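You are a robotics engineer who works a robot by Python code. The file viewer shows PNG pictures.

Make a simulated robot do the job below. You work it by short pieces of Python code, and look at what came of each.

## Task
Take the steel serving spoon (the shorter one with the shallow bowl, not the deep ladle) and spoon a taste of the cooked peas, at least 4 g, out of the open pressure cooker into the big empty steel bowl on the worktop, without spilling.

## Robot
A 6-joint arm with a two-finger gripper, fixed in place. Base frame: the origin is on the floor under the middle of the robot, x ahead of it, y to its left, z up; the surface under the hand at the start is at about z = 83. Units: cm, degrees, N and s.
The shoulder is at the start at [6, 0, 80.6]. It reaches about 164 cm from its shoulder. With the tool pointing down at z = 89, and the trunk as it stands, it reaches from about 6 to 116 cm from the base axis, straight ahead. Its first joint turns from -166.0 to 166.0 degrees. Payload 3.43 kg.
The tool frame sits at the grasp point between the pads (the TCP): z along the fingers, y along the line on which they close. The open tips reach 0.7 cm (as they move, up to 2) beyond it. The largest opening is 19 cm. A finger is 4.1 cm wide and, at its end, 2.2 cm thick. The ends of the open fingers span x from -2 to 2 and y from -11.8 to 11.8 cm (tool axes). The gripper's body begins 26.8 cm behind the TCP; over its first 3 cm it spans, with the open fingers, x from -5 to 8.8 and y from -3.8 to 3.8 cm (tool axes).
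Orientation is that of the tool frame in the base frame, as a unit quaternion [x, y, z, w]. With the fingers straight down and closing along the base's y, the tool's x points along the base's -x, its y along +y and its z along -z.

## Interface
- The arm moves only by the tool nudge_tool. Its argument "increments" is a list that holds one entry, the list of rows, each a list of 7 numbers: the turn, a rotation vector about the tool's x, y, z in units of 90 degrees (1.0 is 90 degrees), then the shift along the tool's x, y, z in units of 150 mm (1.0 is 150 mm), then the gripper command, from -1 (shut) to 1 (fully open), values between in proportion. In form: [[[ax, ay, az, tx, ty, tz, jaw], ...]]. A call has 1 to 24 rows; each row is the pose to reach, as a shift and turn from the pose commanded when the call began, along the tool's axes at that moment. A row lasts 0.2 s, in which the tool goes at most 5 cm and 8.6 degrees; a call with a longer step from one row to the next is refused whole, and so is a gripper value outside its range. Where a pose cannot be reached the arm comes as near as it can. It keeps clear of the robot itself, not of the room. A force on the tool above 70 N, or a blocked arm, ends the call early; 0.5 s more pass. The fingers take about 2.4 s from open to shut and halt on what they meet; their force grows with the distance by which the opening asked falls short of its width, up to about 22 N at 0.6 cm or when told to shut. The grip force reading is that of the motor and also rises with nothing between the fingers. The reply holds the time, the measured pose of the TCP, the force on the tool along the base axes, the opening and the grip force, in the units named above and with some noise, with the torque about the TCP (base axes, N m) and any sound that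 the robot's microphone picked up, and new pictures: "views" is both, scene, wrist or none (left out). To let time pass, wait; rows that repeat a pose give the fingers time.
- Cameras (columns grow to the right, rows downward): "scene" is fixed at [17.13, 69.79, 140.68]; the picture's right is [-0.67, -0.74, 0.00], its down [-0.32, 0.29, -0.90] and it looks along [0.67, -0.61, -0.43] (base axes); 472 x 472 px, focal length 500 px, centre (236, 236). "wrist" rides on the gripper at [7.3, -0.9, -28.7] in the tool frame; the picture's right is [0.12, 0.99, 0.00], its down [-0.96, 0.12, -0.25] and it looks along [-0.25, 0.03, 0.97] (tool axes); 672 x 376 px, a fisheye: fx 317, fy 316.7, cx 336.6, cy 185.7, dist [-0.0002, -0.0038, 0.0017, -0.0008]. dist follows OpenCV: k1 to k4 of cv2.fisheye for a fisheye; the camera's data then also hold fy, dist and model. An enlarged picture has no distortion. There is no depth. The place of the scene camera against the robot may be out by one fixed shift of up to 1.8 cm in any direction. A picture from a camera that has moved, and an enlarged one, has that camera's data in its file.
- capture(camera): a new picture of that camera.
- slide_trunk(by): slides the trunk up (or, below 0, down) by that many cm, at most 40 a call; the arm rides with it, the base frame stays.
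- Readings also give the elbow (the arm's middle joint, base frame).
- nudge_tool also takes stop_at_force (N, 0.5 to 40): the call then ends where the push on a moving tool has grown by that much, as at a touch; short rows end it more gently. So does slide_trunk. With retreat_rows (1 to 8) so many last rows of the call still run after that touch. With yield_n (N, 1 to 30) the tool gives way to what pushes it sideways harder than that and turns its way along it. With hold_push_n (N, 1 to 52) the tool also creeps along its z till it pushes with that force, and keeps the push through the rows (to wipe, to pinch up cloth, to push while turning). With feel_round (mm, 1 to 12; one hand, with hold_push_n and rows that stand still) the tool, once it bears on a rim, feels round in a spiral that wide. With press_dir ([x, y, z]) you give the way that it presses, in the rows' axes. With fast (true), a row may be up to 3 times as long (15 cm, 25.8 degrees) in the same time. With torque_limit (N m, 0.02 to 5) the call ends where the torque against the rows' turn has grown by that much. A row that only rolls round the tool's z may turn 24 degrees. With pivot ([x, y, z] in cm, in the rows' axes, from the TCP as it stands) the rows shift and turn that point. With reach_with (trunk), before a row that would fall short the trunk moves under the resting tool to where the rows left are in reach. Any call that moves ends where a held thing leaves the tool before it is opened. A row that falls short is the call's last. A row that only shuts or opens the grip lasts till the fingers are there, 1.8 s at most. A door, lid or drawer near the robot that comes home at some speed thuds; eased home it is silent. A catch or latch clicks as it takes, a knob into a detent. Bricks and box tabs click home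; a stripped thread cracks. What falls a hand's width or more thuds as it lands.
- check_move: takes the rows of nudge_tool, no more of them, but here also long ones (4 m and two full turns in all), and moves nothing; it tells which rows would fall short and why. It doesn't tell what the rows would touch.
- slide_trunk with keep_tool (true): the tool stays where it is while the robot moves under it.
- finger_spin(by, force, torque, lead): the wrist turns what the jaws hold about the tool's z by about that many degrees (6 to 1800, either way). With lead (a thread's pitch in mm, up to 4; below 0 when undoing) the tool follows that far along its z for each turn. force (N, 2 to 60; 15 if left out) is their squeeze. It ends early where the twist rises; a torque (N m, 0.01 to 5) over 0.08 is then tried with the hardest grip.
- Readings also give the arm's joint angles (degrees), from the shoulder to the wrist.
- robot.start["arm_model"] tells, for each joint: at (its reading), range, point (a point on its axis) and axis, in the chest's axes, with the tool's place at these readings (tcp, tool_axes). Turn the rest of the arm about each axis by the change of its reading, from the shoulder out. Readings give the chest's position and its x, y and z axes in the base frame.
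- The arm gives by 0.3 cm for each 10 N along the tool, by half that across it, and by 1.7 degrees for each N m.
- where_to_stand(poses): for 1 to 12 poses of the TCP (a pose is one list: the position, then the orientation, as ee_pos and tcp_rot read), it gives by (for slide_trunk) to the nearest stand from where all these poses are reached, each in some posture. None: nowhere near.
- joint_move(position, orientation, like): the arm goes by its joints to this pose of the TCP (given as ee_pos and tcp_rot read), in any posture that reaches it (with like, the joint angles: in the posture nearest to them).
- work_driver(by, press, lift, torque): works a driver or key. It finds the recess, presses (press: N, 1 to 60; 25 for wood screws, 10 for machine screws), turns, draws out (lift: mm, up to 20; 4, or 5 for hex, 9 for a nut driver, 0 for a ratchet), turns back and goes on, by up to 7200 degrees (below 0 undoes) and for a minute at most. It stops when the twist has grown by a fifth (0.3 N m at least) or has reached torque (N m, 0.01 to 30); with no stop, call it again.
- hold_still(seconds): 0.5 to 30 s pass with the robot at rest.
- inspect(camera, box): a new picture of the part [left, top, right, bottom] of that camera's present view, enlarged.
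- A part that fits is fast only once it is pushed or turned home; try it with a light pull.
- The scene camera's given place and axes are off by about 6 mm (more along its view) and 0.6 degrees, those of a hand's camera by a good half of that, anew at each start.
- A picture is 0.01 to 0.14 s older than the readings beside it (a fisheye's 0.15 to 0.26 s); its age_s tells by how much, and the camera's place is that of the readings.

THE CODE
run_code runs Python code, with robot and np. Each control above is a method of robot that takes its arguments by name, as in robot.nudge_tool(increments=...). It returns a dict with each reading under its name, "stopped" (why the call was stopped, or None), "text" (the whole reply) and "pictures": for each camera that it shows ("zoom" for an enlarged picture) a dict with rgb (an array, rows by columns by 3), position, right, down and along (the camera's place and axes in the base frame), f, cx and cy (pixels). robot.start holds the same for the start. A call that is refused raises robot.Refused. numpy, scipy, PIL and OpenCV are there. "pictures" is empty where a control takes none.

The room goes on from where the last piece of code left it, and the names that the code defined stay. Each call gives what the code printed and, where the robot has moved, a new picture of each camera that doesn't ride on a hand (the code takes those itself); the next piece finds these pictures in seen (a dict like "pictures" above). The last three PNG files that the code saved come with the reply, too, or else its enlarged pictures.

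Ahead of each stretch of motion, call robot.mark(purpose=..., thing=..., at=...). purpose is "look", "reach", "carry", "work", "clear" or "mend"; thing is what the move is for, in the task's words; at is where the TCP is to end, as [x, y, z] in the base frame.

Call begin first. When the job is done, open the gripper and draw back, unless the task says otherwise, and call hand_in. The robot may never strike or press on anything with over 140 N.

Request:
begin()

```text
The code runs in /workdir/runs/start0.
time: 0.0
ee_pos: [67.37, -25.21, 125.55]
tcp_rot: [0.0, 1.0, 0.0, 0.001]
wrist_force: [0.1, 0.2, 0.5]
torque: [-0.05, -0.04, 0.0]
opening: 18.98
finger_force: 0.2
joint angles: [22.3, 11.0, 0.0, 63.9, 0.0, 105.1, -22.3]
elbow: [22.68, -6.61, 148.68]
trunk travel left (down, up): [-18.1, 5.9]
chest position: [0.02, 0.01, 80.57]
chest axes: [[1.0, 0.0, -0.0001], [0.0, 1.0, 0.0], [0.0001, 0.0, 1.0]]
at 0 s; pictures: scene
```

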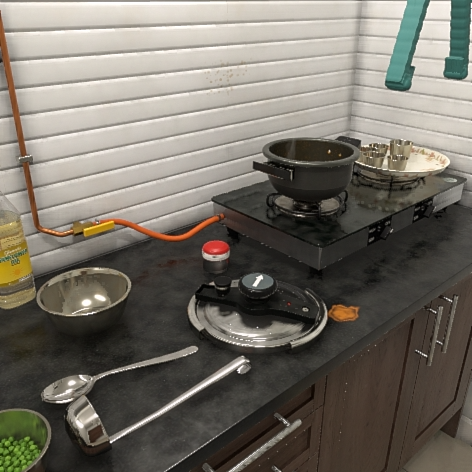

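```python
from PIL import Image
import json
print({k:(v if k!='pictures' else list(v.keys())) for k,v in robot.start.items()})
r=robot.capture(camera='wrist'); w0=r['pictures']['wrist']
print({k:v for k,v in w0.items() if k!='rgb'})
Image.fromarray(w0['rgb']).resize((1344,752),Image.LANCZOS).save('w0.png')
r=robot.capture(camera='scene'); s0=r['pictures']['scene']
print({k:v for k,v in s0.items() if k!='rgb'})
Image.fromarray(s0['rgb']).resize((1416,1416),Image.LANCZOS).save('s0.png')
```

```text
{'stopped': None, 'text': 'time: 0.0\nee_pos: [67.37, -25.21, 125.55]\ntcp_rot: [0.0, 1.0, 0.0, 0.001]\nwrist_force: [0.1, 0.2, 0.5]\ntorque: [-0.05, -0.04, 0.0]\nopening: 18.98\nfinger_force: 0.2\njoint angles: [22.3, 11.0, 0.0, 63.9, 0.0, 105.1, -22.3]\nelbow: [22.68, -6.61, 148.68]\ntrunk travel left (down, up): [-18.1, 5.9]\nchest position: [0.02, 0.01, 80.57]\nchest axes: [[1.0, 0.0, -0.0001], [0.0, 1.0, 0.0], [0.0001, 0.0, 1.0]]', 'time': 0.0, 'ee_pos': [67.37, -25.21, 125.55], 'tcp_rot': [0.0, 1.0, 0.0, 0.001], 'wrist_force': [0.1, 0.2, 0.5], 'torque': [-0.05, -0.04, 0.0], 'opening': 18.98, 'finger_force': 0.2, 'joint angles': [22.3, 11.0, 0.0, 63.9, 0.0, 105.1, -22.3], 'elbow': [22.68, -6.61, 148.68], 'trunk travel left (down, up)': [-18.1, 5.9], 'chest position': [0.02, 0.01, 80.57], 'chest axes': [[1.0, 0.0, -0.0001], [0.0, 1.0, 0.0], [0.0001, 0.0, 1.0]], 'pictures': ['scene', 'wrist'], 'arm_model': {'at': [22.33, 11.0, 0.0, 63.89, 0.0, 105.11, -22.33], 'range': [[-164.0, 164.0], [-84.0, 118.0], [0.0, 0.0], [2.0, 147.0], [-164.0, 164.0], [-115.0, 115.0], [-172.0, 172.0]], 'point': [[6.0, 0.0, -21.43], [6.0, 0.0, 0.01], [9.74, -1.54, 20.85], [22.81, -6.9, 68.56], [36.3, -12.44, 77.43], [67.42, -25.22, 86.52], [67.42, -25.22, 79.52]], 'axis': [[0.0001, 0.0, -1.0], [0.3799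, 0.925, 0.0], [0.0, 0.0, 0.0], [0.3799, 0.925, 0.0], [0.893, -0.3667, 0.2607], [0.3799, 0.925, 0.0], [0.0, 0.0, -1.0]], 'slides': [False, False, False, False, False, False, False], 'tcp': [67.42, -25.22, 45.02], 'tool_axes': [[-1.0, 0.0, 0.0], [0.0, 1.0, 0.0], [0.0, 0.0, -1.0]]}}
{'position': array([ 60.05, -26.09, 154.26]), 'right': array([-0.1201,  0.9928, -0.0016]), 'down': array([0.962 , 0.1168, 0.2469]), 'along': array([ 0.2453,  0.028 , -0.969 ]), 'f': 317.0, 'cx': 336.6, 'cy': 185.7, 'fy': 316.7, 'dist': array([-0.0002, -0.0038,  0.0017, -0.0008]), 'model': 'fisheye', 'age_s': 0.19}
{'position': array([ 17.13,  69.79, 140.68]), 'right': array([-0.6721, -0.7404,  0.    ]), 'down': array([-0.3185,  0.2891, -0.9028]), 'along': array([ 0.6684, -0.6068, -0.4301]), 'f': 499.8, 'cx': 236.0, 'cy': 236.0, 'age_s': 0.108}
at 0 s; pictures: w0.png, s0.png
```

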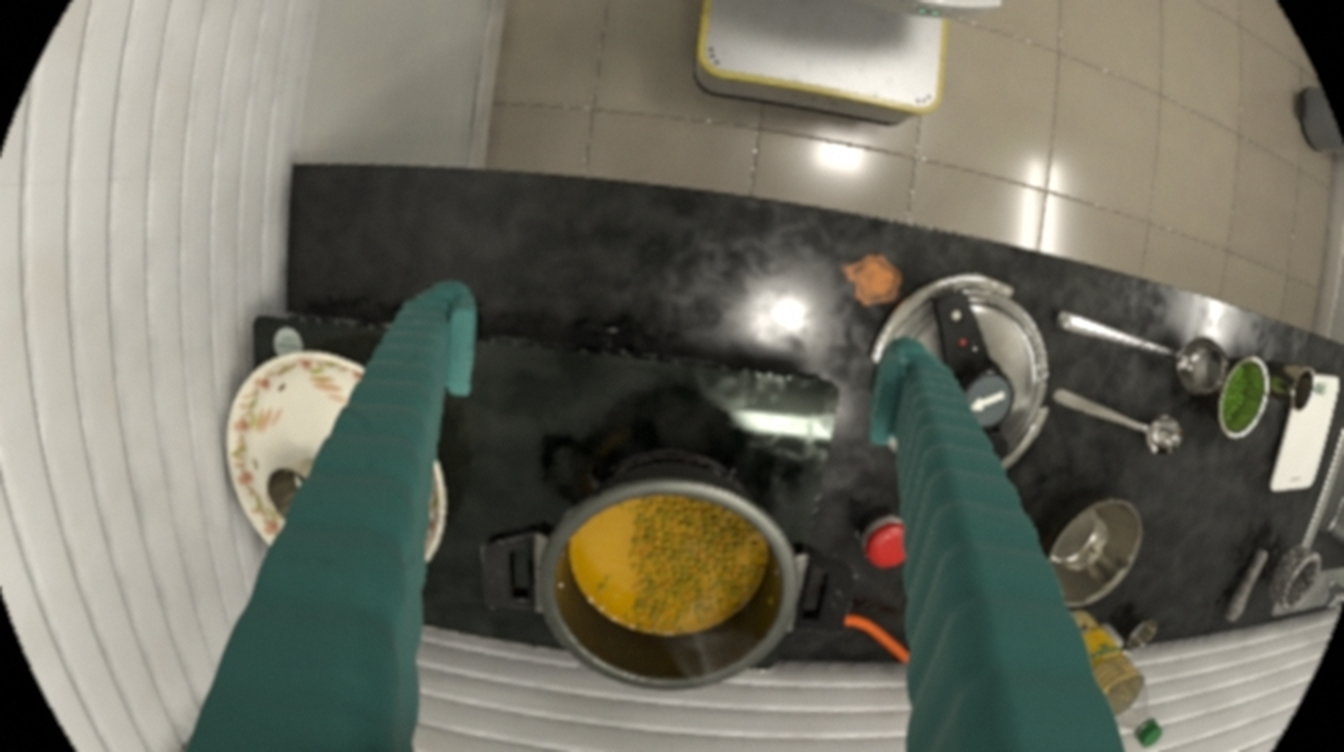

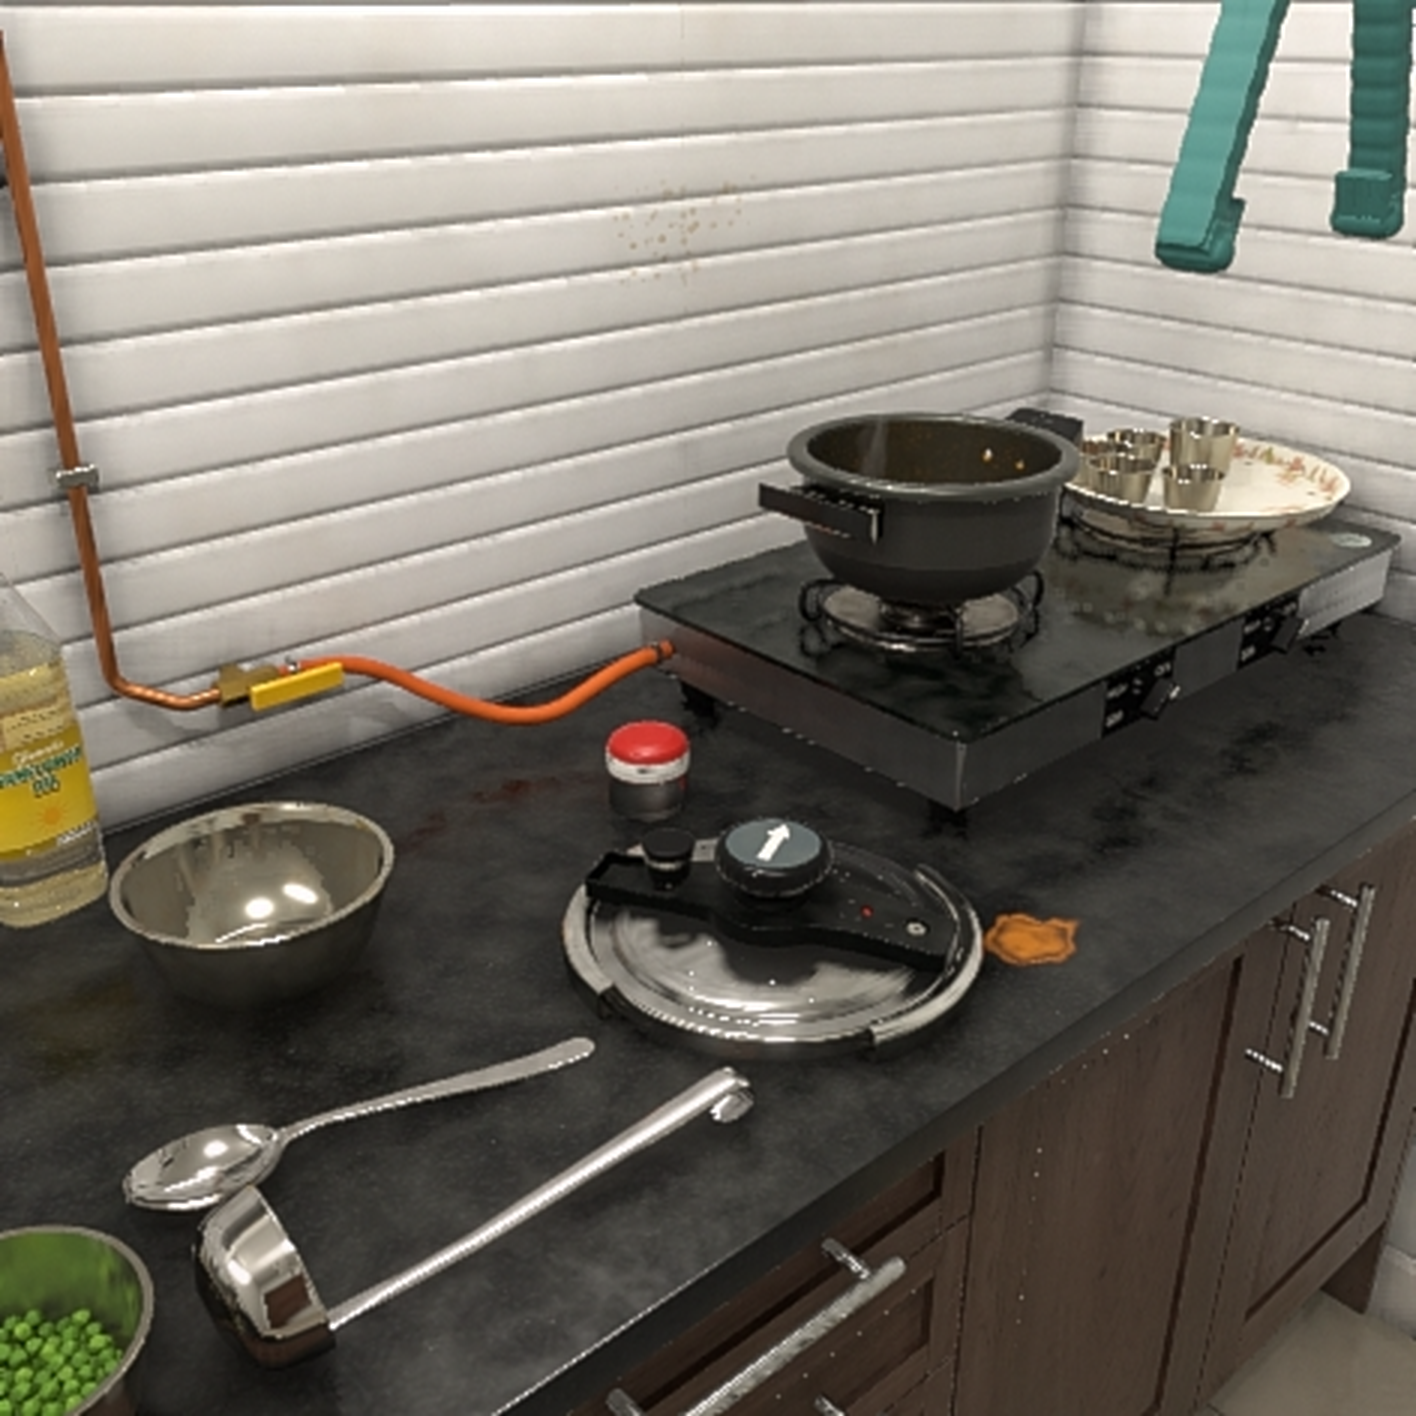

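```python
def zoom(cam,box,name):
    r=robot.inspect(camera=cam,box=box); p=r['pictures']['zoom']
    Image.fromarray(p['rgb']).save(name)
    print(name,p['rgb'].shape,{k:v for k,v in p.items() if k!='rgb'})
    return p
zc=zoom('wrist',[250,220,420,360],'zc.png')
zs=zoom('scene',[30,290,210,470],'zs.png')
zp=zoom('scene',[245,115,375,245],'zp.png')
```

```text
zc.png (672, 672, 3) {'position': array([ 60.05, -26.09, 154.26]), 'right': array([-0.1201,  0.9928, -0.0016]), 'down': array([0.962 , 0.1168, 0.2469]), 'along': array([ 0.2453,  0.028 , -0.969 ]), 'f': 1091.5, 'cx': 342.7, 'cy': -68.4, 'age_s': 0.19}
zs.png (472, 472, 3) {'position': array([ 17.13,  69.79, 140.68]), 'right': array([-0.6721, -0.7404,  0.    ]), 'down': array([-0.3185,  0.2891, -0.9028]), 'along': array([ 0.6684, -0.6068, -0.4301]), 'f': 1310.7, 'cx': 540.2, 'cy': -141.6, 'age_s': 0.108}
zp.png (472, 472, 3) {'position': array([ 17.13,  69.79, 140.68]), 'right': array([-0.6721, -0.7404,  0.    ]), 'down': array([-0.3185,  0.2891, -0.9028]), 'along': array([ 0.6684, -0.6068, -0.4301]), 'f': 1814.8, 'cx': -32.7, 'cy': 439.3, 'age_s': 0.108}
at 0 s; pictures: zc.png, zs.png, zp.png
```

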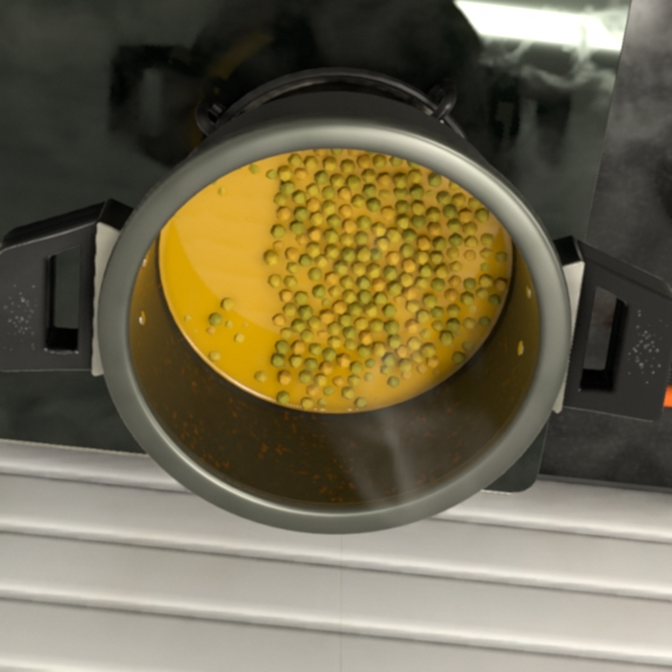

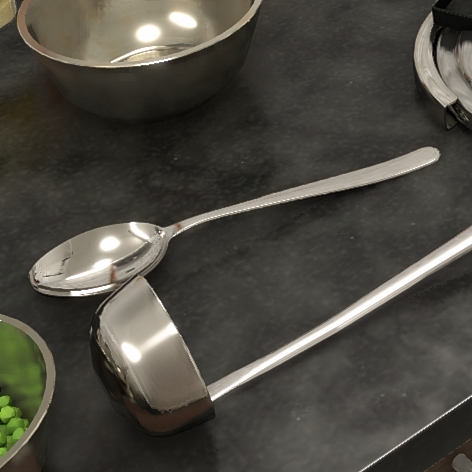

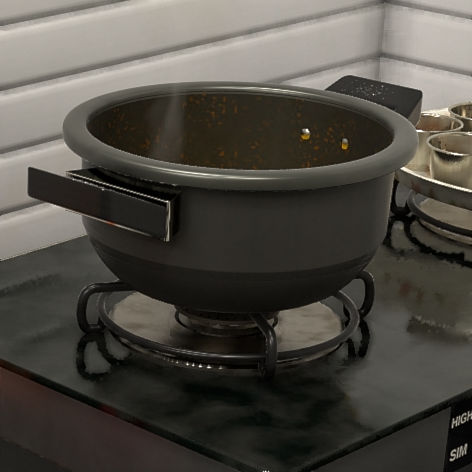

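```python
zw=zoom('wrist',[510,140,630,260],'zw.png')
zb=zoom('wrist',[505,230,595,320],'zb.png')
zbs=zoom('scene',[25,245,145,365],'zbs.png')
```

```text
zw.png (672, 672, 3) {'position': array([ 60.05, -26.09, 154.26]), 'right': array([-0.1201,  0.9928, -0.0016]), 'down': array([0.962 , 0.1168, 0.2469]), 'along': array([ 0.2453,  0.028 , -0.969 ]), 'f': 876.5, 'cx': -534.7, 'cy': 275.2, 'age_s': 0.19}
zb.png (672, 672, 3) {'position': array([ 60.05, -26.09, 154.26]), 'right': array([-0.1201,  0.9928, -0.0016]), 'down': array([0.962 , 0.1168, 0.2469]), 'along': array([ 0.2453,  0.028 , -0.969 ]), 'f': 1169.6, 'cx': -693.1, 'cy': -110.4, 'age_s': 0.19}
zbs.png (472, 472, 3) {'position': array([ 17.13,  69.79, 140.68]), 'right': array([-0.6721, -0.7404,  0.    ]), 'down': array([-0.3185,  0.2891, -0.9028]), 'along': array([ 0.6684, -0.6068, -0.4301]), 'f': 1966.0, 'cx': 829.9, 'cy': -35.4, 'age_s': 0.108}
at 0 s; pictures: zw.png, zb.png, zbs.png
```

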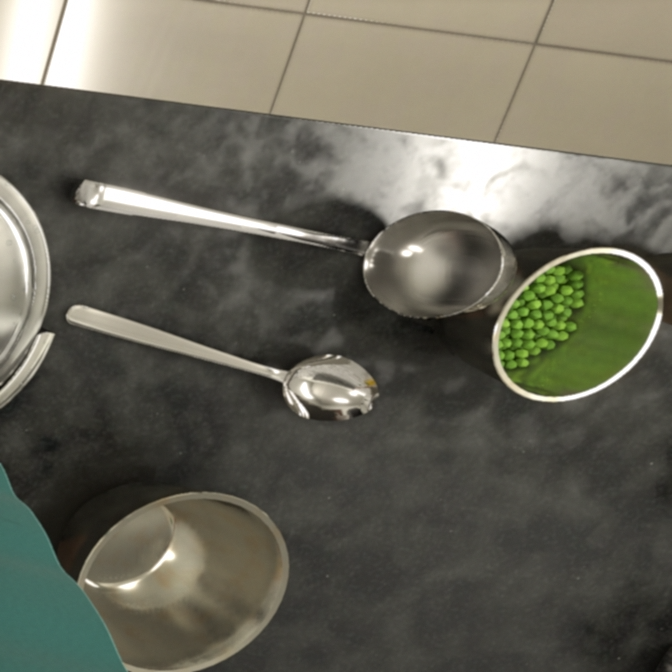

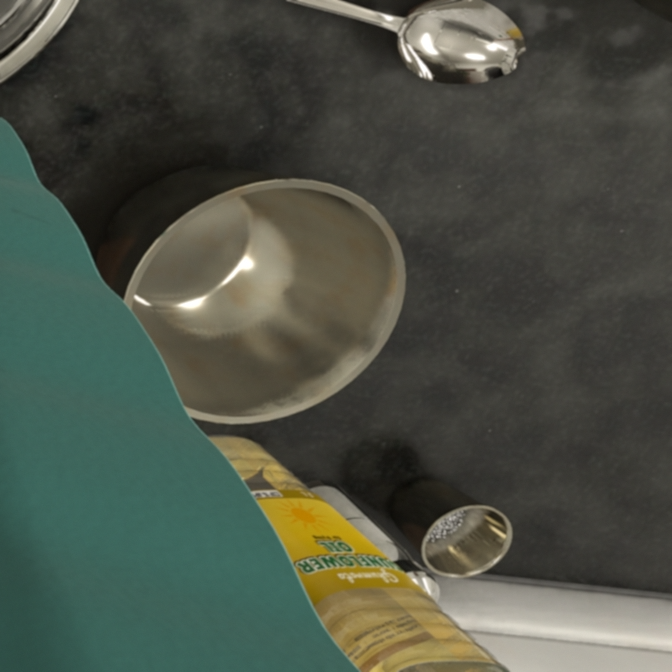

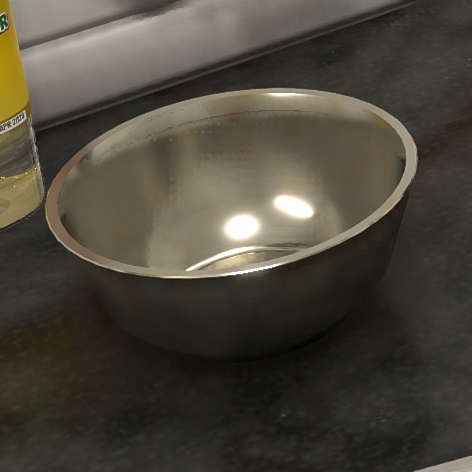

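```python
import cv2
from scipy.optimize import least_squares
from scipy.spatial.transform import Rotation as Rot, Slerp
np.set_printoptions(precision=2,suppress=True)
def ray(p,u,v):
    x=(u-p['cx'])/p['f']; y=(v-p['cy'])/p.get('fy',p['f'])
    if p.get('model')=='fisheye':
        td=np.hypot(x,y); th=td; k=p['dist']
        for _ in range(10): th=td/(1+k[0]*th**2+k[1]*th**4+k[2]*th**6+k[3]*th**8)
        d=np.array([x/td*np.sin(th),y/td*np.sin(th),np.cos(th)])
    else: d=np.array([x,y,1.])
    d=d[0]*p['right']+d[1]*p['down']+d[2]*p['along']
    return np.array(p['position'],float),d/np.linalg.norm(d)
def proj(p,P):
    P=np.atleast_2d(P)-p['position']
    x=P@p['right'];y=P@p['down'];z=P@p['along']
    if p.get('model')=='fisheye':
        r=np.hypot(x,y); th=np.arctan2(r,z);k=p['dist']
        td=th*(1+k[0]*th**2+k[1]*th**4+k[2]*th**6+k[3]*th**8)
        return np.c_[p['cx']+p['f']*td*x/r,p['cy']+p['fy']*td*y/r]
    return np.c_[p['cx']+p['f']*x/z,p['cy']+p['f']*y/z]
def onz(p,u,v,z):
    o,d=ray(p,u,v); return o+d*(z-o[2])/d[2]
def tri(*obs):
    A=np.zeros((3,3));b=np.zeros(3);R=[]
    for p,u,v in obs:
        o,d=ray(p,u,v);M=np.eye(3)-np.outer(d,d);A+=M;b+=M@o;R.append((o,M))
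    X=np.linalg.solve(A,b)
    return X,[round(float(np.linalg.norm(M@(X-o))),2) for o,M in R]
print('handle end',tri((zw,67,314),(zs,439,153)))
print('neck',tri((zw,286,376),(zs,168,232)))
print('tip',tri((zw,379,396),(zs,29,277)))
print('ladle neck',tri((zw,366,248),(zs,210,393)))
print('red dot',tri((w0,963/2,343/2),(s0,867/3,911/3)))
print('stain',tri((w0,875/2,279/2),(s0,1033/3,939/3)))
print('redcap',tri((w0,887/2,546/2),(s0,648/3,741/3)))
def fitcirc(obs,x0):
    def res(x):
        out=[]
        for p,pts in obs:
            a=np.linspace(0,2*np.pi,1440)
            C=proj(p,np.c_[x[0]+x[3]*np.cos(a),x[1]+x[3]*np.sin(a),x[2]+0*a])
            for q in pts:
                out.append(np.min(np.linalg.norm(C-q,axis=1)))
        return out
    s=least_squares(res,x0,diff_step=1e-4); return s.x,np.round(s.fun,1)
print('pot inner',fitcirc([(zc,[(129,320),(540,320),(335,148),(335,511),(180,210),(480,200),(190,450),(480,452)]),(zp,[(87,124),(394,138),(240,91),(240,170),(150,160),(330,165)])],[84,-24,110,10]))
print('pot outer',fitcirc([(zc,[(99,320),(571,320),(335,122),(335,533)]),(zp,[(63,128),(418,142)])],[84,-24,110,11]))
print('bowl',fitcirc([(zb,[(405,275),(290,179),(240,423),(160,238),(350,378)]),(zbs,[(45,210),(417,160),(275,88),(190,278),(120,125),(340,243)])],[82,35,90,8]))
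```

```text
handle end (array([75.17, 26.35, 83.95]), [0.07, 0.07])
neck (array([77.98, 44.7 , 85.87]), [0.3, 0.3])
tip (array([78.82, 52.65, 86.49]), [0.59, 0.59])
ladle neck (array([66.73, 48.5 , 84.54]), [0.15, 0.15])
red dot (array([69.59,  8.39, 88.2 ]), [0.15, 0.15])
stain (array([64.26, -2.3 , 83.92]), [0.1, 0.1])
redcap (array([95.51,  4.55, 89.19]), [0.24, 0.24])
pot inner (array([ 92.1 , -22.65, 107.58,   9.98]), array([1.5, 0.1, 0.4, 3.3, 0.2, 0.4, 3.2, 2.6, 1.8, 1.1, 2. , 1.4, 0.2,
       1.9]))
pot outer (array([ 92.28, -22.67, 107.47,  11.52]), array([0.6, 0.6, 2.6, 1.1, 1. , 3.4]))
bowl (array([95.24, 36.82, 91.32,  8.46]), array([0.2, 5.3, 5.6, 2.9, 6.7, 4.9, 3.2, 3.3, 2.5, 4.2, 3.6]))
at 0 s; pictures: none, as the robot has not moved
```

```python
pts=[(160,250),(172,305),(200,355),(240,390),(290,409),(335,413),(400,403),(460,368),(500,315),(512,260)]
for z in [98,99,100,101,102]:
    P=np.array([onz(zc,u,v,z) for u,v in pts])
    s=least_squares(lambda x:np.hypot(P[:,0]-x[0],P[:,1]-x[1])-x[2],[92,-22,9]);print(z,s.x,np.abs(s.fun).max())
pts=[(129,320),(540,320),(335,148),(335,511),(180,210),(480,200),(190,450),(480,452)]
for z in [106.5,107,107.5]:
    P=np.array([onz(zc,u,v,z) for u,v in pts])
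    s=least_squares(lambda x:np.hypot(P[:,0]-x[0],P[:,1]-x[1])-x[2],[92,-22,9]);print('rim',z,s.x,np.abs(s.fun).max())
zf=zoom('scene',[378,10,472,104],'zf.png')
zc2=zoom('wrist',[280,230,392,342],'zc2.png')
zs2=zoom('scene',[32,345,112,425],'zs2.png')
```

```text
98 [ 93.92 -22.46  10.11] 0.13894364006399051
99 [ 93.32 -22.52   9.93] 0.13647397049881427
100 [ 92.72 -22.59   9.75] 0.1340043003361444
101 [ 92.11 -22.65   9.57] 0.13153463030356072
102 [ 91.51 -22.72   9.39] 0.12906496028636383
rim 106.5 [ 92.84 -22.59  10.2 ] 0.2160779621250679
rim 107 [ 92.5  -22.62  10.09] 0.2138158390659104
rim 107.5 [ 92.16 -22.66   9.99] 0.21155371430986314
zf.png (472, 472, 3) {'position': array([ 17.13,  69.79, 140.68]), 'right': array([-0.67, -0.74,  0.  ]), 'down': array([-0.32,  0.29, -0.9 ]), 'along': array([ 0.67, -0.61, -0.43]), 'f': 2509.8, 'cx': -713.0, 'cy': 1134.8, 'age_s': 0.108}
zc2.png (672, 672, 3) {'position': array([ 60.05, -26.09, 154.26]), 'right': array([-0.12,  0.99, -0.  ]), 'down': array([0.96, 0.12, 0.25]), 'along': array([ 0.25,  0.03, -0.97]), 'f': 1663.8, 'cx': 339.6, 'cy': -234.3, 'age_s': 0.19}
zs2.png (472, 472, 3) {'position': array([ 17.13,  69.79, 140.68]), 'right': array([-0.67, -0.74,  0.  ]), 'down': array([-0.32,  0.29, -0.9 ]), 'along': array([ 0.67, -0.61, -0.43]), 'f': 2949.0, 'cx': 1203.6, 'cy': -643.1, 'age_s': 0.108}
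at 0 s; pictures: zf.png, zc2.png, zs2.png
```

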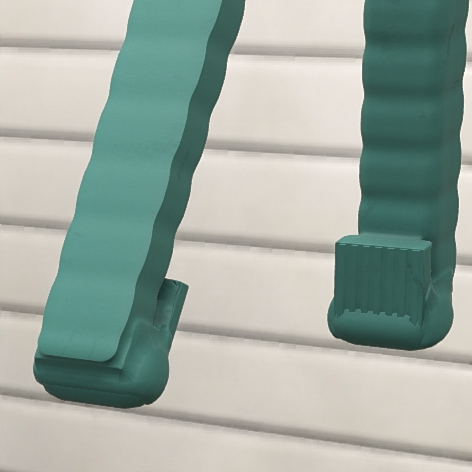

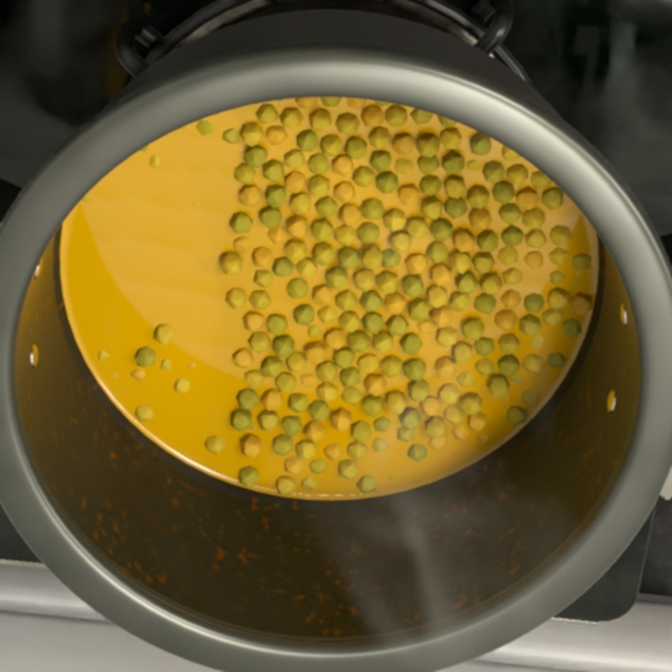

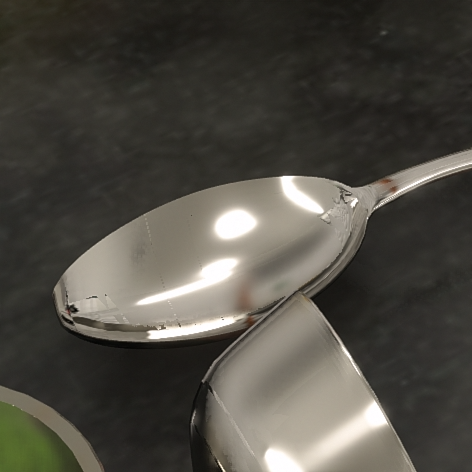

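```python
am=robot.start['arm_model']; chest=np.array(robot.start['chest position'])
def fk(q):
    R=np.eye(3);t=np.zeros(3)
    for i in range(7):
        ax=np.array(am['axis'][i]);p=np.array(am['point'][i])
        if np.linalg.norm(ax)<.5: continue
        Ri=Rot.from_rotvec(ax/np.linalg.norm(ax)*np.radians(q[i]-am['at'][i])).as_matrix()
        t=t+R@(p-Ri@p);R=R@Ri
    return R@np.array(am['tcp'])+t+chest, R@np.array(am['tool_axes']).T
def ik(P,R,q0):
    def res(x):
        q=np.insert(x,2,0);p,r=fk(q)
        return np.r_[p-P,30*Rot.from_matrix(r@R.T).as_rotvec()]
    s=least_squares(res,np.delete(q0,2));return np.insert(s.x,2,0),np.abs(s.fun).max()
def ori(head,phi,roll=0):
    a=np.array([np.cos(np.radians(head)),np.sin(np.radians(head)),0]);Z=np.array([0,0,1.]);f=np.radians(phi)
    x=a*np.cos(f)+Z*np.sin(f);z=a*np.sin(f)-Z*np.cos(f)
    return Rot.from_rotvec(a*np.radians(roll)).as_matrix()@np.c_[x,np.cross(z,x),z]
q0=np.array(am['at'])
for n,P,R in [('grasp',[76.3,33.5,84.5],ori(82,20)),('scoop',[92,-38,115],ori(90,-35)),('scoop2',[92,-33,110],ori(90,-5)),('lift',[92,-35,116],ori(90,15)),('overbowl',[95,20,100],ori(90,15)),('dump',[95,27,106],ori(90,-40)),('dump2',[98,28,106],ori(110,-40)),('dump3',[90,23,100],ori(70,-10,-50)),('dump4',[90,23,100],ori(70,-10,50))]:
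    print(n,*ik(np.array(P,float),R,q0))
# pot profile overlay
im=cv2.resize(zp['rgb'],None,fx=2,fy=2,interpolation=cv2.INTER_CUBIC); im=np.clip((im/255.)**0.6*255,0,255).astype(np.uint8)
a=np.linspace(0,2*np.pi,120)
for z,r,c in [(107.5,11.5,(255,0,0)),(101,10,(0,255,0)),(99,9.1,(0,255,255)),(97.5,7.5,(255,255,0))]:
    for u,v in proj(zp,np.c_[92.2+r*np.cos(a),-22.65+r*np.sin(a),z+0*a]): cv2.circle(im,(int(2*u),int(2*v)),1,c,-1)
Image.fromarray(im).save('ov.png')
```

```text
grasp [-15.87  16.95   0.   105.39  23.49  51.71 100.15] 1.4210854715202004e-14
scoop [  9.39  26.87   0.    60.12 -34.51  87.11  80.57] 4.973799150320701e-14
scoop2 [18.88 31.53  0.   49.22 -4.77 97.6  70.42] 1.2789769243681803e-13
lift [ 28.1   48.19   0.     9.16  17.02 127.77  71.88] 0.3986096620642905
overbowl [-5.93 28.55  0.   67.18 15.04 82.93 94.24] 1.6413537196058314e-11
dump [-31.08  45.23   0.    38.01 -37.33 114.82 110.45] 9.094947017729282e-13
dump2 [-32.62  37.77   0.    52.88 -39.25  97.58 100.14] 1.4210854715202004e-14
dump3 [-35.35  15.17   0.   104.67 -60.5   55.73 184.44] 2.8421709430404007e-13
dump4 [ -8.78  64.13   0.     9.16  29.01 150.53 134.82] 2.4991216717448594
at 0 s; pictures: ov.png
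```

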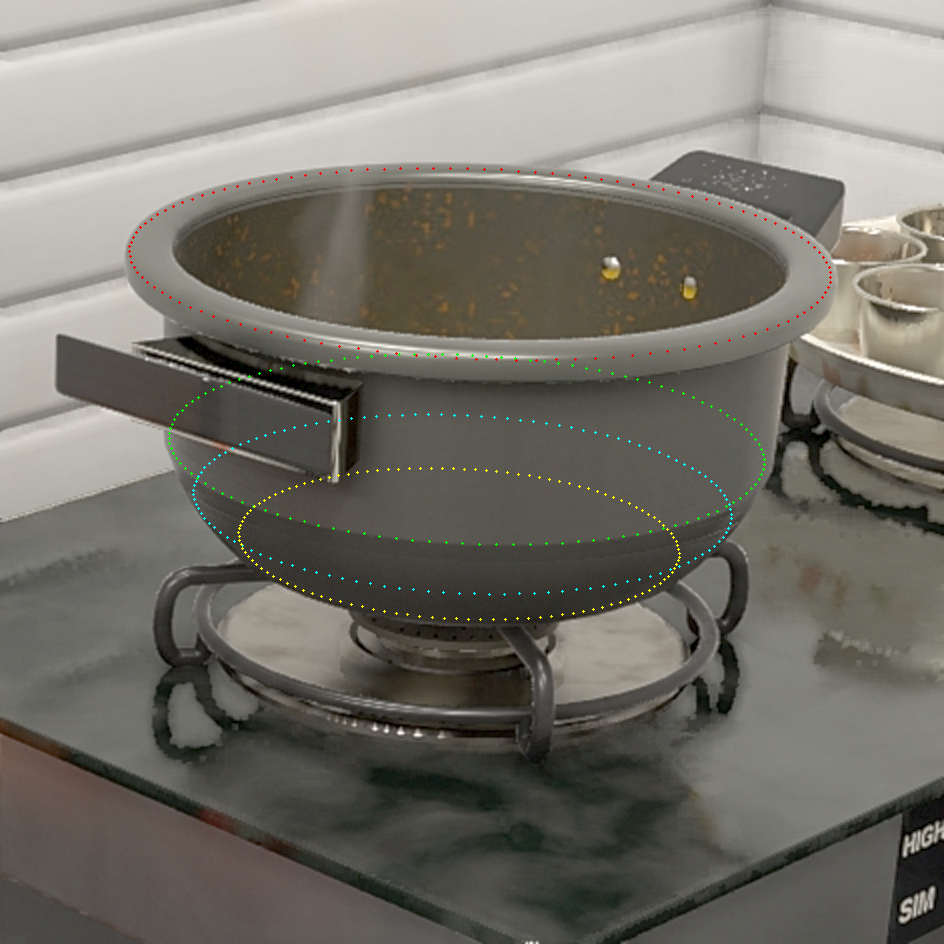

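```python
cmd={'P':np.array(robot.start['ee_pos']),'R':Rot.from_quat(robot.start['tcp_rot']).as_matrix(),'jaw':1.0}
def jawof(w): return 2*w/19-1
def rows_of(poses):
    out=[]
    for P,R,j in poses:
        rv=Rot.from_matrix(cmd['R'].T@R).as_rotvec()/(np.pi/2); t=cmd['R'].T@(np.array(P)-cmd['P'])/15
        out.append([float(v) for v in np.r_[rv,t,j]])
    return out
def show(r):
    print({k:r.get(k) for k in ['stopped','time','ee_pos','tcp_rot','wrist_force','torque','opening','finger_force','joint angles']})
def go(poses,**kw):
    global last
    r=robot.nudge_tool(increments=[rows_of(poses)],**kw); last=r
    if r['stopped']:
        cmd['P']=np.array(r['ee_pos']);cmd['R']=Rot.from_quat(r['tcp_rot']).as_matrix()
    else:
        cmd['P']=np.array(poses[-1][0],float);cmd['R']=poses[-1][1]
    cmd['jaw']=poses[-1][2]
    print(r['text']); print('err',np.array(r['ee_pos'])-poses[-1][0],np.degrees((Rot.from_quat(r['tcp_rot'])*Rot.from_matrix(poses[-1][1]).inv()).as_rotvec()))
    return r
def ease(s): return 0.5*s+0.5*(3*s*s-2*s**3)
def line(P,R,j,n):
    sl=Slerp([0,1],Rot.from_matrix([cmd['R'],R]));out=[]
    for i in range(1,n+1):
        s=min(1,ease(i/n)); out.append((cmd['P']+(np.array(P)-cmd['P'])*s,sl(s).as_matrix(),cmd['jaw']+(j-cmd['jaw'])*s))
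    return out
Rg=ori(82,20); Ph=np.array([76.0,32.3,84.5])-Rg[:,2]*3+[0,0,6]
print(Ph)
poses=line(Ph,Rg,jawof(6),19)
print(robot.check_move(increments=[rows_of(poses)])['text'])
robot.mark(purpose='reach',thing='steel serving spoon',at=[float(v) for v in Ph])
r=go(poses)
w1=robot.capture(camera='wrist')['pictures']['wrist']
Image.fromarray(w1['rgb']).resize((1344,752),Image.LANCZOS).save('w1.png')
```

```text
[75.86 31.28 93.32]
every row is in reach
time: 4.3
ee_pos: [75.8, 31.36, 93.23]
tcp_rot: [0.743, 0.647, 0.128, -0.113]
wrist_force: [-0.6, 0.1, -0.7]
torque: [0.01, 0.0, -0.01]
opening: 5.95
finger_force: 0.1
joint angles: [-14.4, 13.6, 0.0, 99.7, 21.0, 60.9, 103.0]
elbow: [26.65, 5.33, 148.2]
joints allow a turn about the tool's z of: [70.0, -270.0]
trunk travel left (down, up): [-18.1, 5.9]
chest position: [0.02, 0.02, 80.58]
chest axes: [[1.0, 0.0, 0.0], [0.0, 1.0, -0.0001], [0.0, 0.0001, 1.0]]
err [-0.06  0.08 -0.09] [-0.32  0.18  0.12]
at 4 s; pictures: scene, w1.png
```

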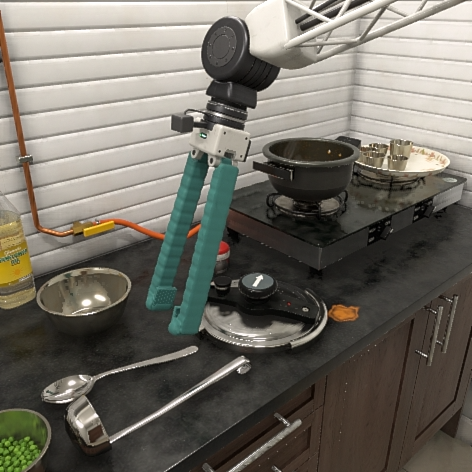

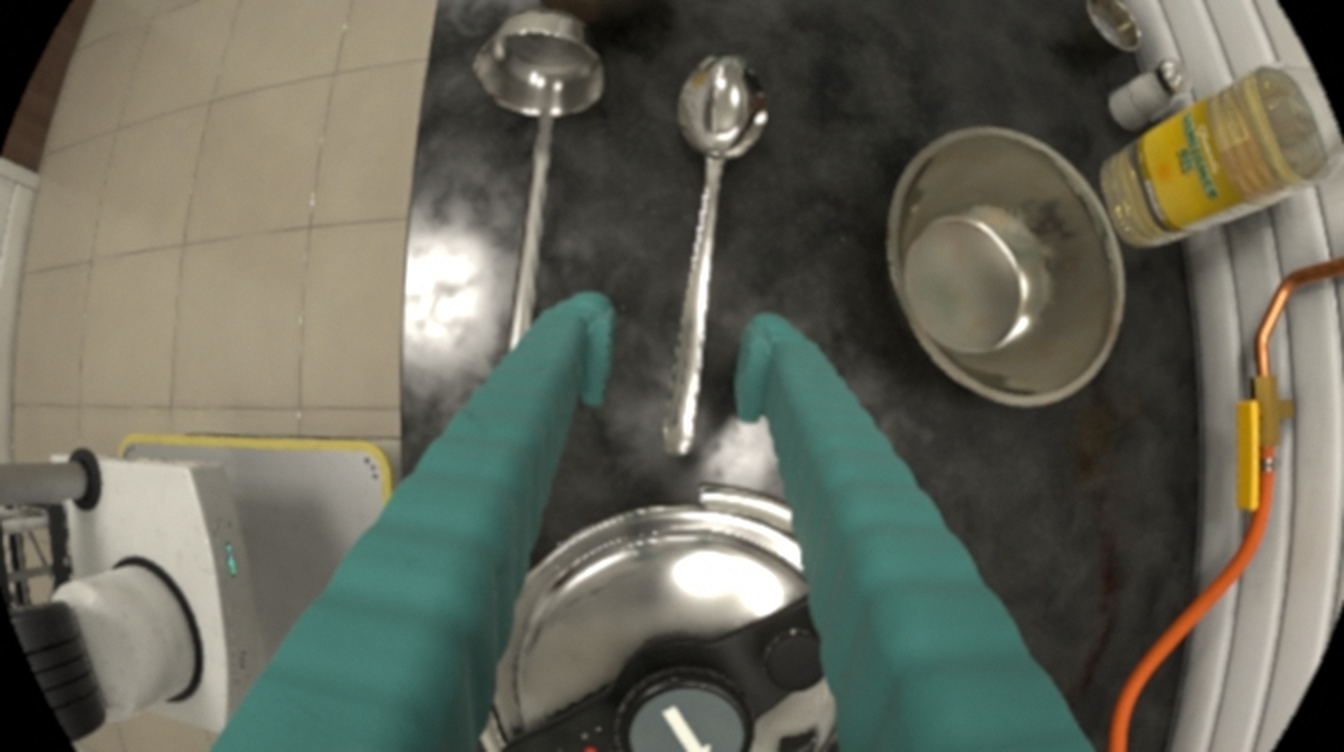

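```python
w1=robot.capture(camera='wrist')['pictures']['wrist']
z1=zoom('wrist',[240,15,465,240],'z1.png')
z1b=zoom('wrist',[425,50,585,210],'z1b.png')
z1s=zoom('scene',[90,275,210,395],'z1s.png')
```

```text
z1.png (672, 672, 3) {'position': array([ 74.56,  28.78, 122.6 ]), 'right': array([ 1.  , -0.02,  0.04]), 'down': array([-0.02, -1.  , -0.09]), 'along': array([ 0.04,  0.09, -1.  ]), 'f': 807.8, 'cx': 283.5, 'cy': 519.9, 'age_s': 0.191}
z1b.png (672, 672, 3) {'position': array([ 74.56,  28.78, 122.6 ]), 'right': array([ 1.  , -0.02,  0.04]), 'down': array([-0.02, -1.  , -0.09]), 'along': array([ 0.04,  0.09, -1.  ]), 'f': 832.4, 'cx': -238.9, 'cy': 544.1, 'age_s': 0.191}
z1s.png (472, 472, 3) {'position': array([ 17.13,  69.79, 140.68]), 'right': array([-0.67, -0.74,  0.  ]), 'down': array([-0.32,  0.29, -0.9 ]), 'along': array([ 0.67, -0.61, -0.43]), 'f': 1966.0, 'cx': 574.3, 'cy': -153.4, 'age_s': 0.109}
at 4 s; pictures: z1.png, z1b.png, z1s.png
```

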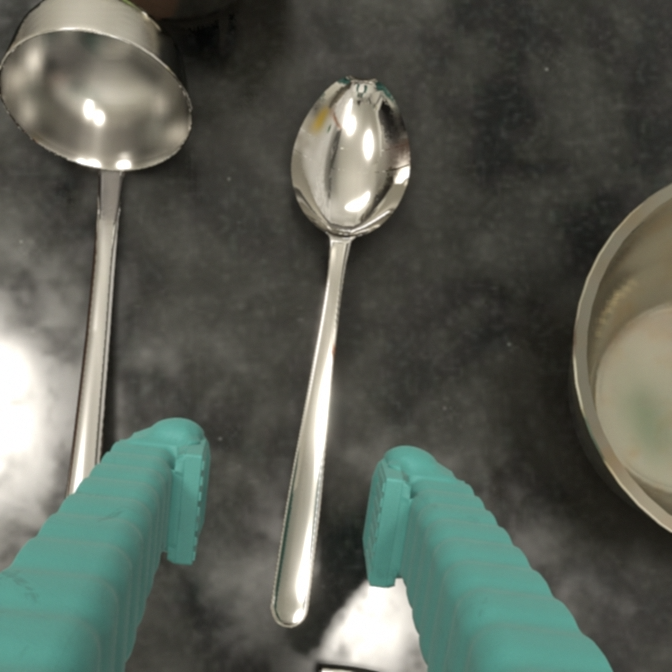

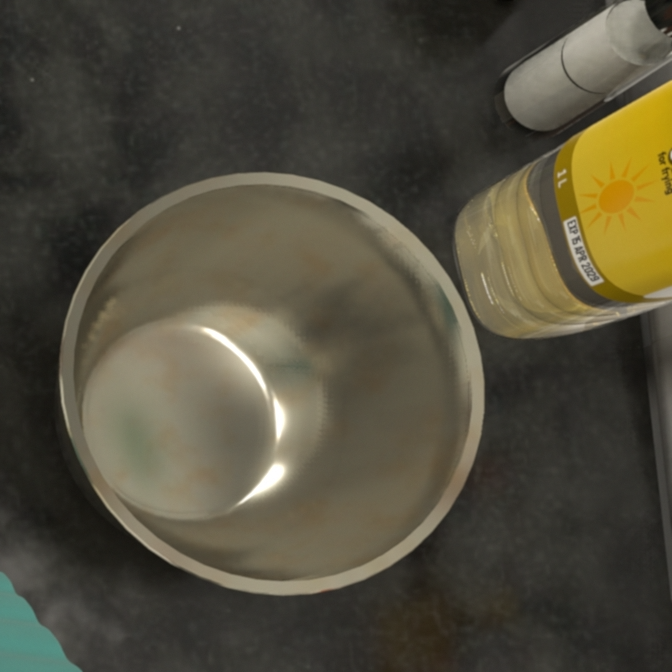

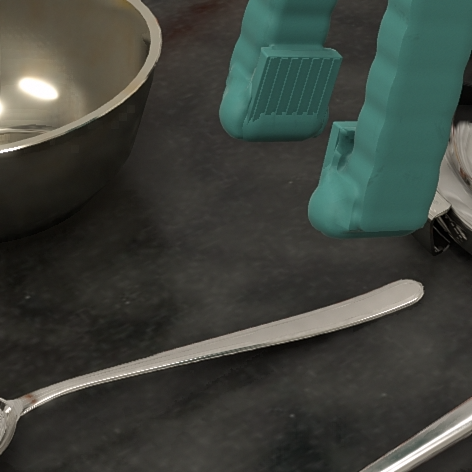

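```python
print('end ww',tri((z1,288,627),(zw,67,314)),'ws',tri((z1,288,627),(z1s,424,289)))
print('neck ww',tri((z1,341,238),(zw,286,376)),'ws',tri((z1,341,238),(zs2,366,197)))
print('tip ww',tri((z1,362,78),(zw,379,396)),'ws',tri((z1,362,78),(zs2,55,300)))
print('speck',tri((z1,547,69),(zb,458,186)))
print('bowl ww',fitcirc([(zb,[(405,275),(290,179),(240,423),(160,238),(350,378)]),(z1b,[(59,370),(484,390),(260,172),(290,595),(125,225),(425,540)])],[95,36,91,8.4]))
print('bowl ws',fitcirc([(z1b,[(59,370),(484,390),(260,172),(290,595),(125,225),(425,540)]),(zbs,[(45,210),(417,160),(275,88),(190,278),(120,125),(340,243)])],[95,36,91,8.4]))
def ortho(p,z,xr,yr,s=20):
    X,Y=np.meshgrid(np.arange(xr[0],xr[1],1/s),np.arange(yr[1],yr[0],-1/s))
    uv=proj(p,np.c_[X.ravel(),Y.ravel(),np.full(X.size,z)]).astype(np.float32)
    return cv2.remap(p['rgb'],uv[:,0].reshape(X.shape),uv[:,1].reshape(X.shape),cv2.INTER_CUBIC)
ims=[ortho(p,83,(66,90),(22,58),22) for p in (z1,zw,zs)]
im=np.hstack(ims); im=np.clip((im/255.)**0.7*300,0,255).astype(np.uint8)
Image.fromarray(im).save('or.png')
zh=zoom('scene',[125,315,205,395],'zh.png')
zf1=zoom('scene',[135,270,215,350],'zf1.png')
```

```text
end ww (array([75.8 , 27.18, 82.67]), [0.42, 0.42]) ws (array([75.81, 26.63, 83.7 ]), [0.61, 0.61])
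neck ww (array([78.8 , 46.5 , 83.72]), [0.53, 0.53]) ws (array([78.76, 45.  , 85.97]), [0.43, 0.43])
tip ww (array([79.89, 55.08, 83.64]), [0.8, 0.8]) ws (array([80.06, 52.83, 86.34]), [0.27, 0.27])
speck (array([90.12, 56.11, 82.36]), [0.65, 0.65])
bowl ww (array([96.73, 37.89, 89.91,  8.88]), array([ 6.7, 11.9, 16.7,  0.5,  9.9,  6.9,  9.6,  5.5,  4.7,  3.9,  3.2]))
bowl ws (array([95.62, 37.29, 91.6 ,  8.45]), array([ 6.5,  7.9,  7.8,  8.9,  1.5,  0.8,  8.9, 10.5,  1. ,  3. ,  5.4,
        7.2]))
zh.png (472, 472, 3) {'position': array([ 17.13,  69.79, 140.68]), 'right': array([-0.67, -0.74,  0.  ]), 'down': array([-0.32,  0.29, -0.9 ]), 'along': array([ 0.67, -0.61, -0.43]), 'f': 2949.0, 'cx': 654.9, 'cy': -466.1, 'age_s': 0.109}
zf1.png (472, 472, 3) {'position': array([ 17.13,  69.79, 140.68]), 'right': array([-0.67, -0.74,  0.  ]), 'down': array([-0.32,  0.29, -0.9 ]), 'along': array([ 0.67, -0.61, -0.43]), 'f': 2949.0, 'cx': 595.9, 'cy': -200.6, 'age_s': 0.109}
at 4 s; pictures: or.png, zh.png, zf1.png
```

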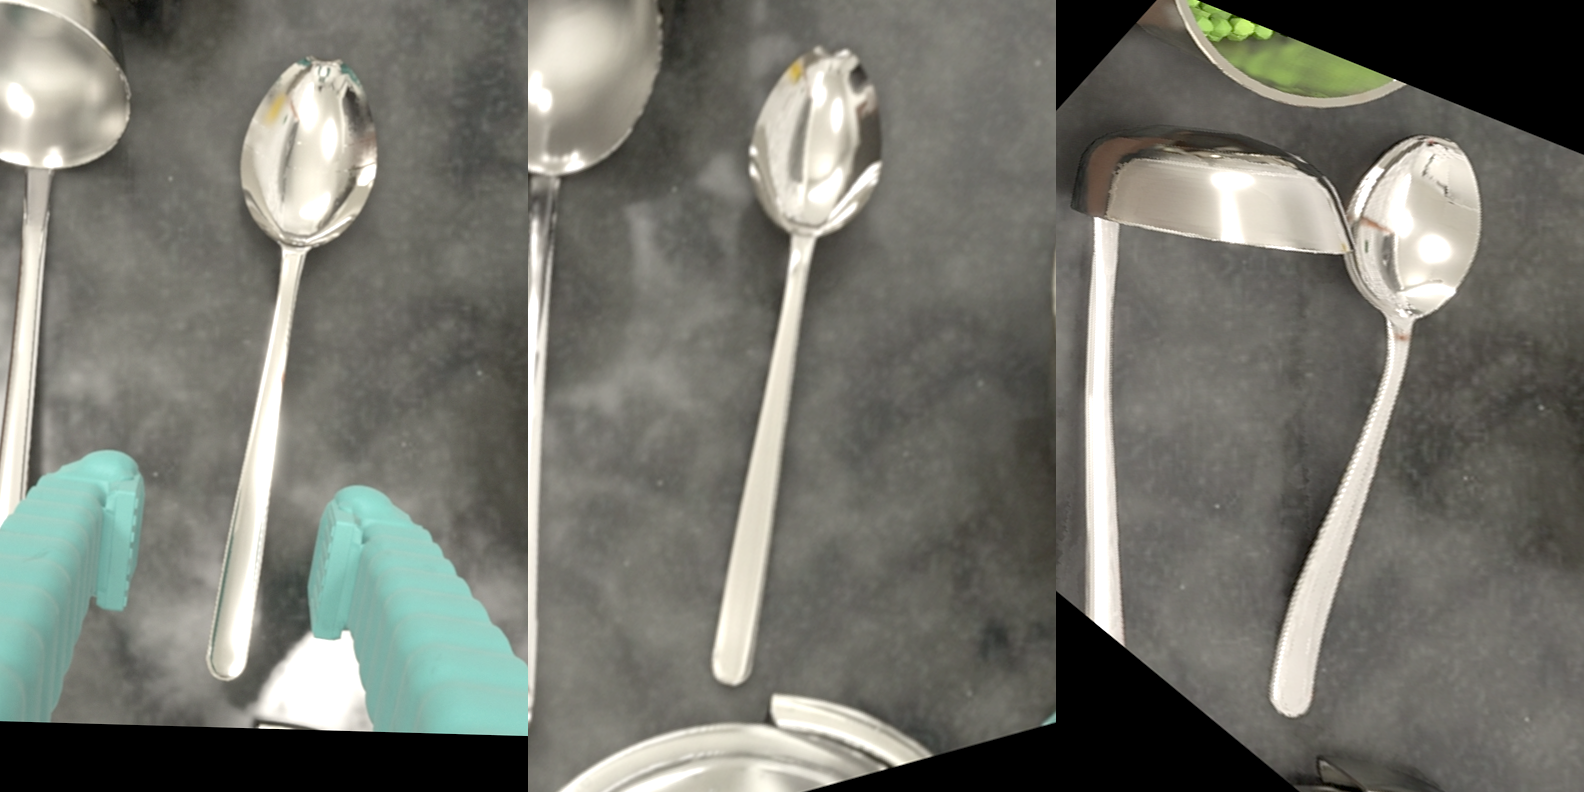

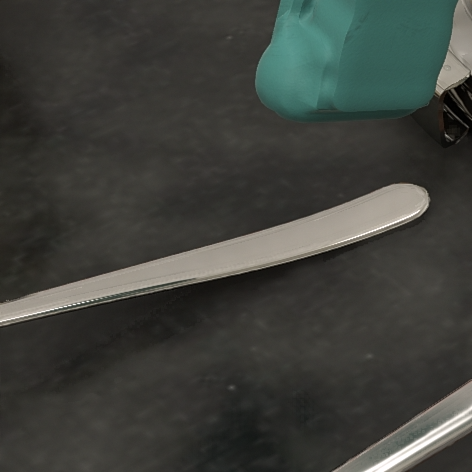

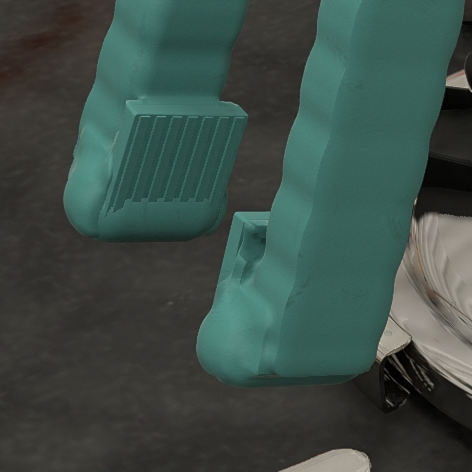

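```python
z1f=zoom('wrist',[280,125,392,237],'z1f.png')
P1=np.array(last['ee_pos']);R1=Rot.from_quat(last['tcp_rot']).as_matrix()
print(proj(z1f,[P1,P1+R1@[0,3,0],P1+R1@[0,-3,0]]))
zw2=zoom('wrist',[400,100,560,260],'tmp.png')
def hp(im):
    g=cv2.cvtColor(im,cv2.COLOR_RGB2GRAY).astype(np.float32); g=np.log(g+10)
    return cv2.GaussianBlur(g,(0,0),1.5)-cv2.GaussianBlur(g,(0,0),8)
xr=(62,94);yr=(22,60);S=20
O={n:hp(ortho(p,83,xr,yr,S)) for n,p in dict(z1=z1,zw=zw,zs=zs).items()}
matches=[]
for (x,y) in [(73,40),(73,44),(83,40),(83,44),(85,48),(86,52),(87,55),(82,37.5),(74,50),(86,42)]:
    u=int((x-xr[0])*S);v=int((yr[1]-y)*S);h=28;m=45
    T=O['z1'][v-h:v+h,u-h:u+h];row=[]
    for n in ['zw','zs']:
        I=O[n][v-h-m:v+h+m,u-h-m:u+h+m];c=cv2.matchTemplate(I,T,cv2.TM_CCOEFF_NORMED);_,mx,_,l=cv2.minMaxLoc(c)
        row.append((n,round(mx,2),(l[0]-m)/S,-(l[1]-m)/S))
    print(x,y,row);matches.append((x,y,row))
import os; os.remove('tmp.png')
```

```text
z1f.png (672, 672, 3) {'position': array([ 74.56,  28.78, 122.6 ]), 'right': array([ 1.  , -0.02,  0.04]), 'down': array([-0.02, -1.  , -0.09]), 'along': array([ 0.04,  0.09, -1.  ]), 'f': 1859.3, 'cx': 339.6, 'cy': 364.5, 'age_s': 0.191}
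[[345.35 367.89]
 [532.47 389.67]
 [157.14 345.99]]
tmp.png (672, 672, 3) {'position': array([ 74.56,  28.78, 122.6 ]), 'right': array([ 1.  , -0.02,  0.04]), 'down': array([-0.02, -1.  , -0.09]), 'along': array([ 0.04,  0.09, -1.  ]), 'f': 992.8, 'cx': -201.5, 'cy': 359.4, 'age_s': 0.191}
73 40 [('zw', 0.97, -1.05, -0.4), ('zs', 0.87, 0.3, -1.45)]
73 44 [('zw', 0.8, -1.1, -0.45), ('zs', 0.96, 0.3, -1.45)]
83 40 [('zw', 0.96, -1.15, -0.45), ('zs', 0.91, 0.3, -1.55)]
83 44 [('zw', 0.93, -1.2, -0.5), ('zs', 0.42, -1.5, 1.8)]
85 48 [('zw', 0.93, -1.2, -0.55), ('zs', 0.31, -2.25, 1.2)]
86 52 [('zw', 0.94, -1.25, -0.6), ('zs', 0.27, 0.35, -1.65)]
87 55 [('zw', 0.92, -1.3, -0.65), ('zs', 0.39, -2.05, 1.95)]
82 37.5 [('zw', 0.77, -1.15, -0.4), ('zs', 0.61, 0.3, -1.5)]
74 50 [('zw', 0.56, -1.15, -0.5), ('zs', 0.4, 0.1, -1.5)]
86 42 [('zw', 0.97, -1.2, -0.5), ('zs', 0.96, 0.3, -1.55)]
at 4 s; pictures: z1f.png
```

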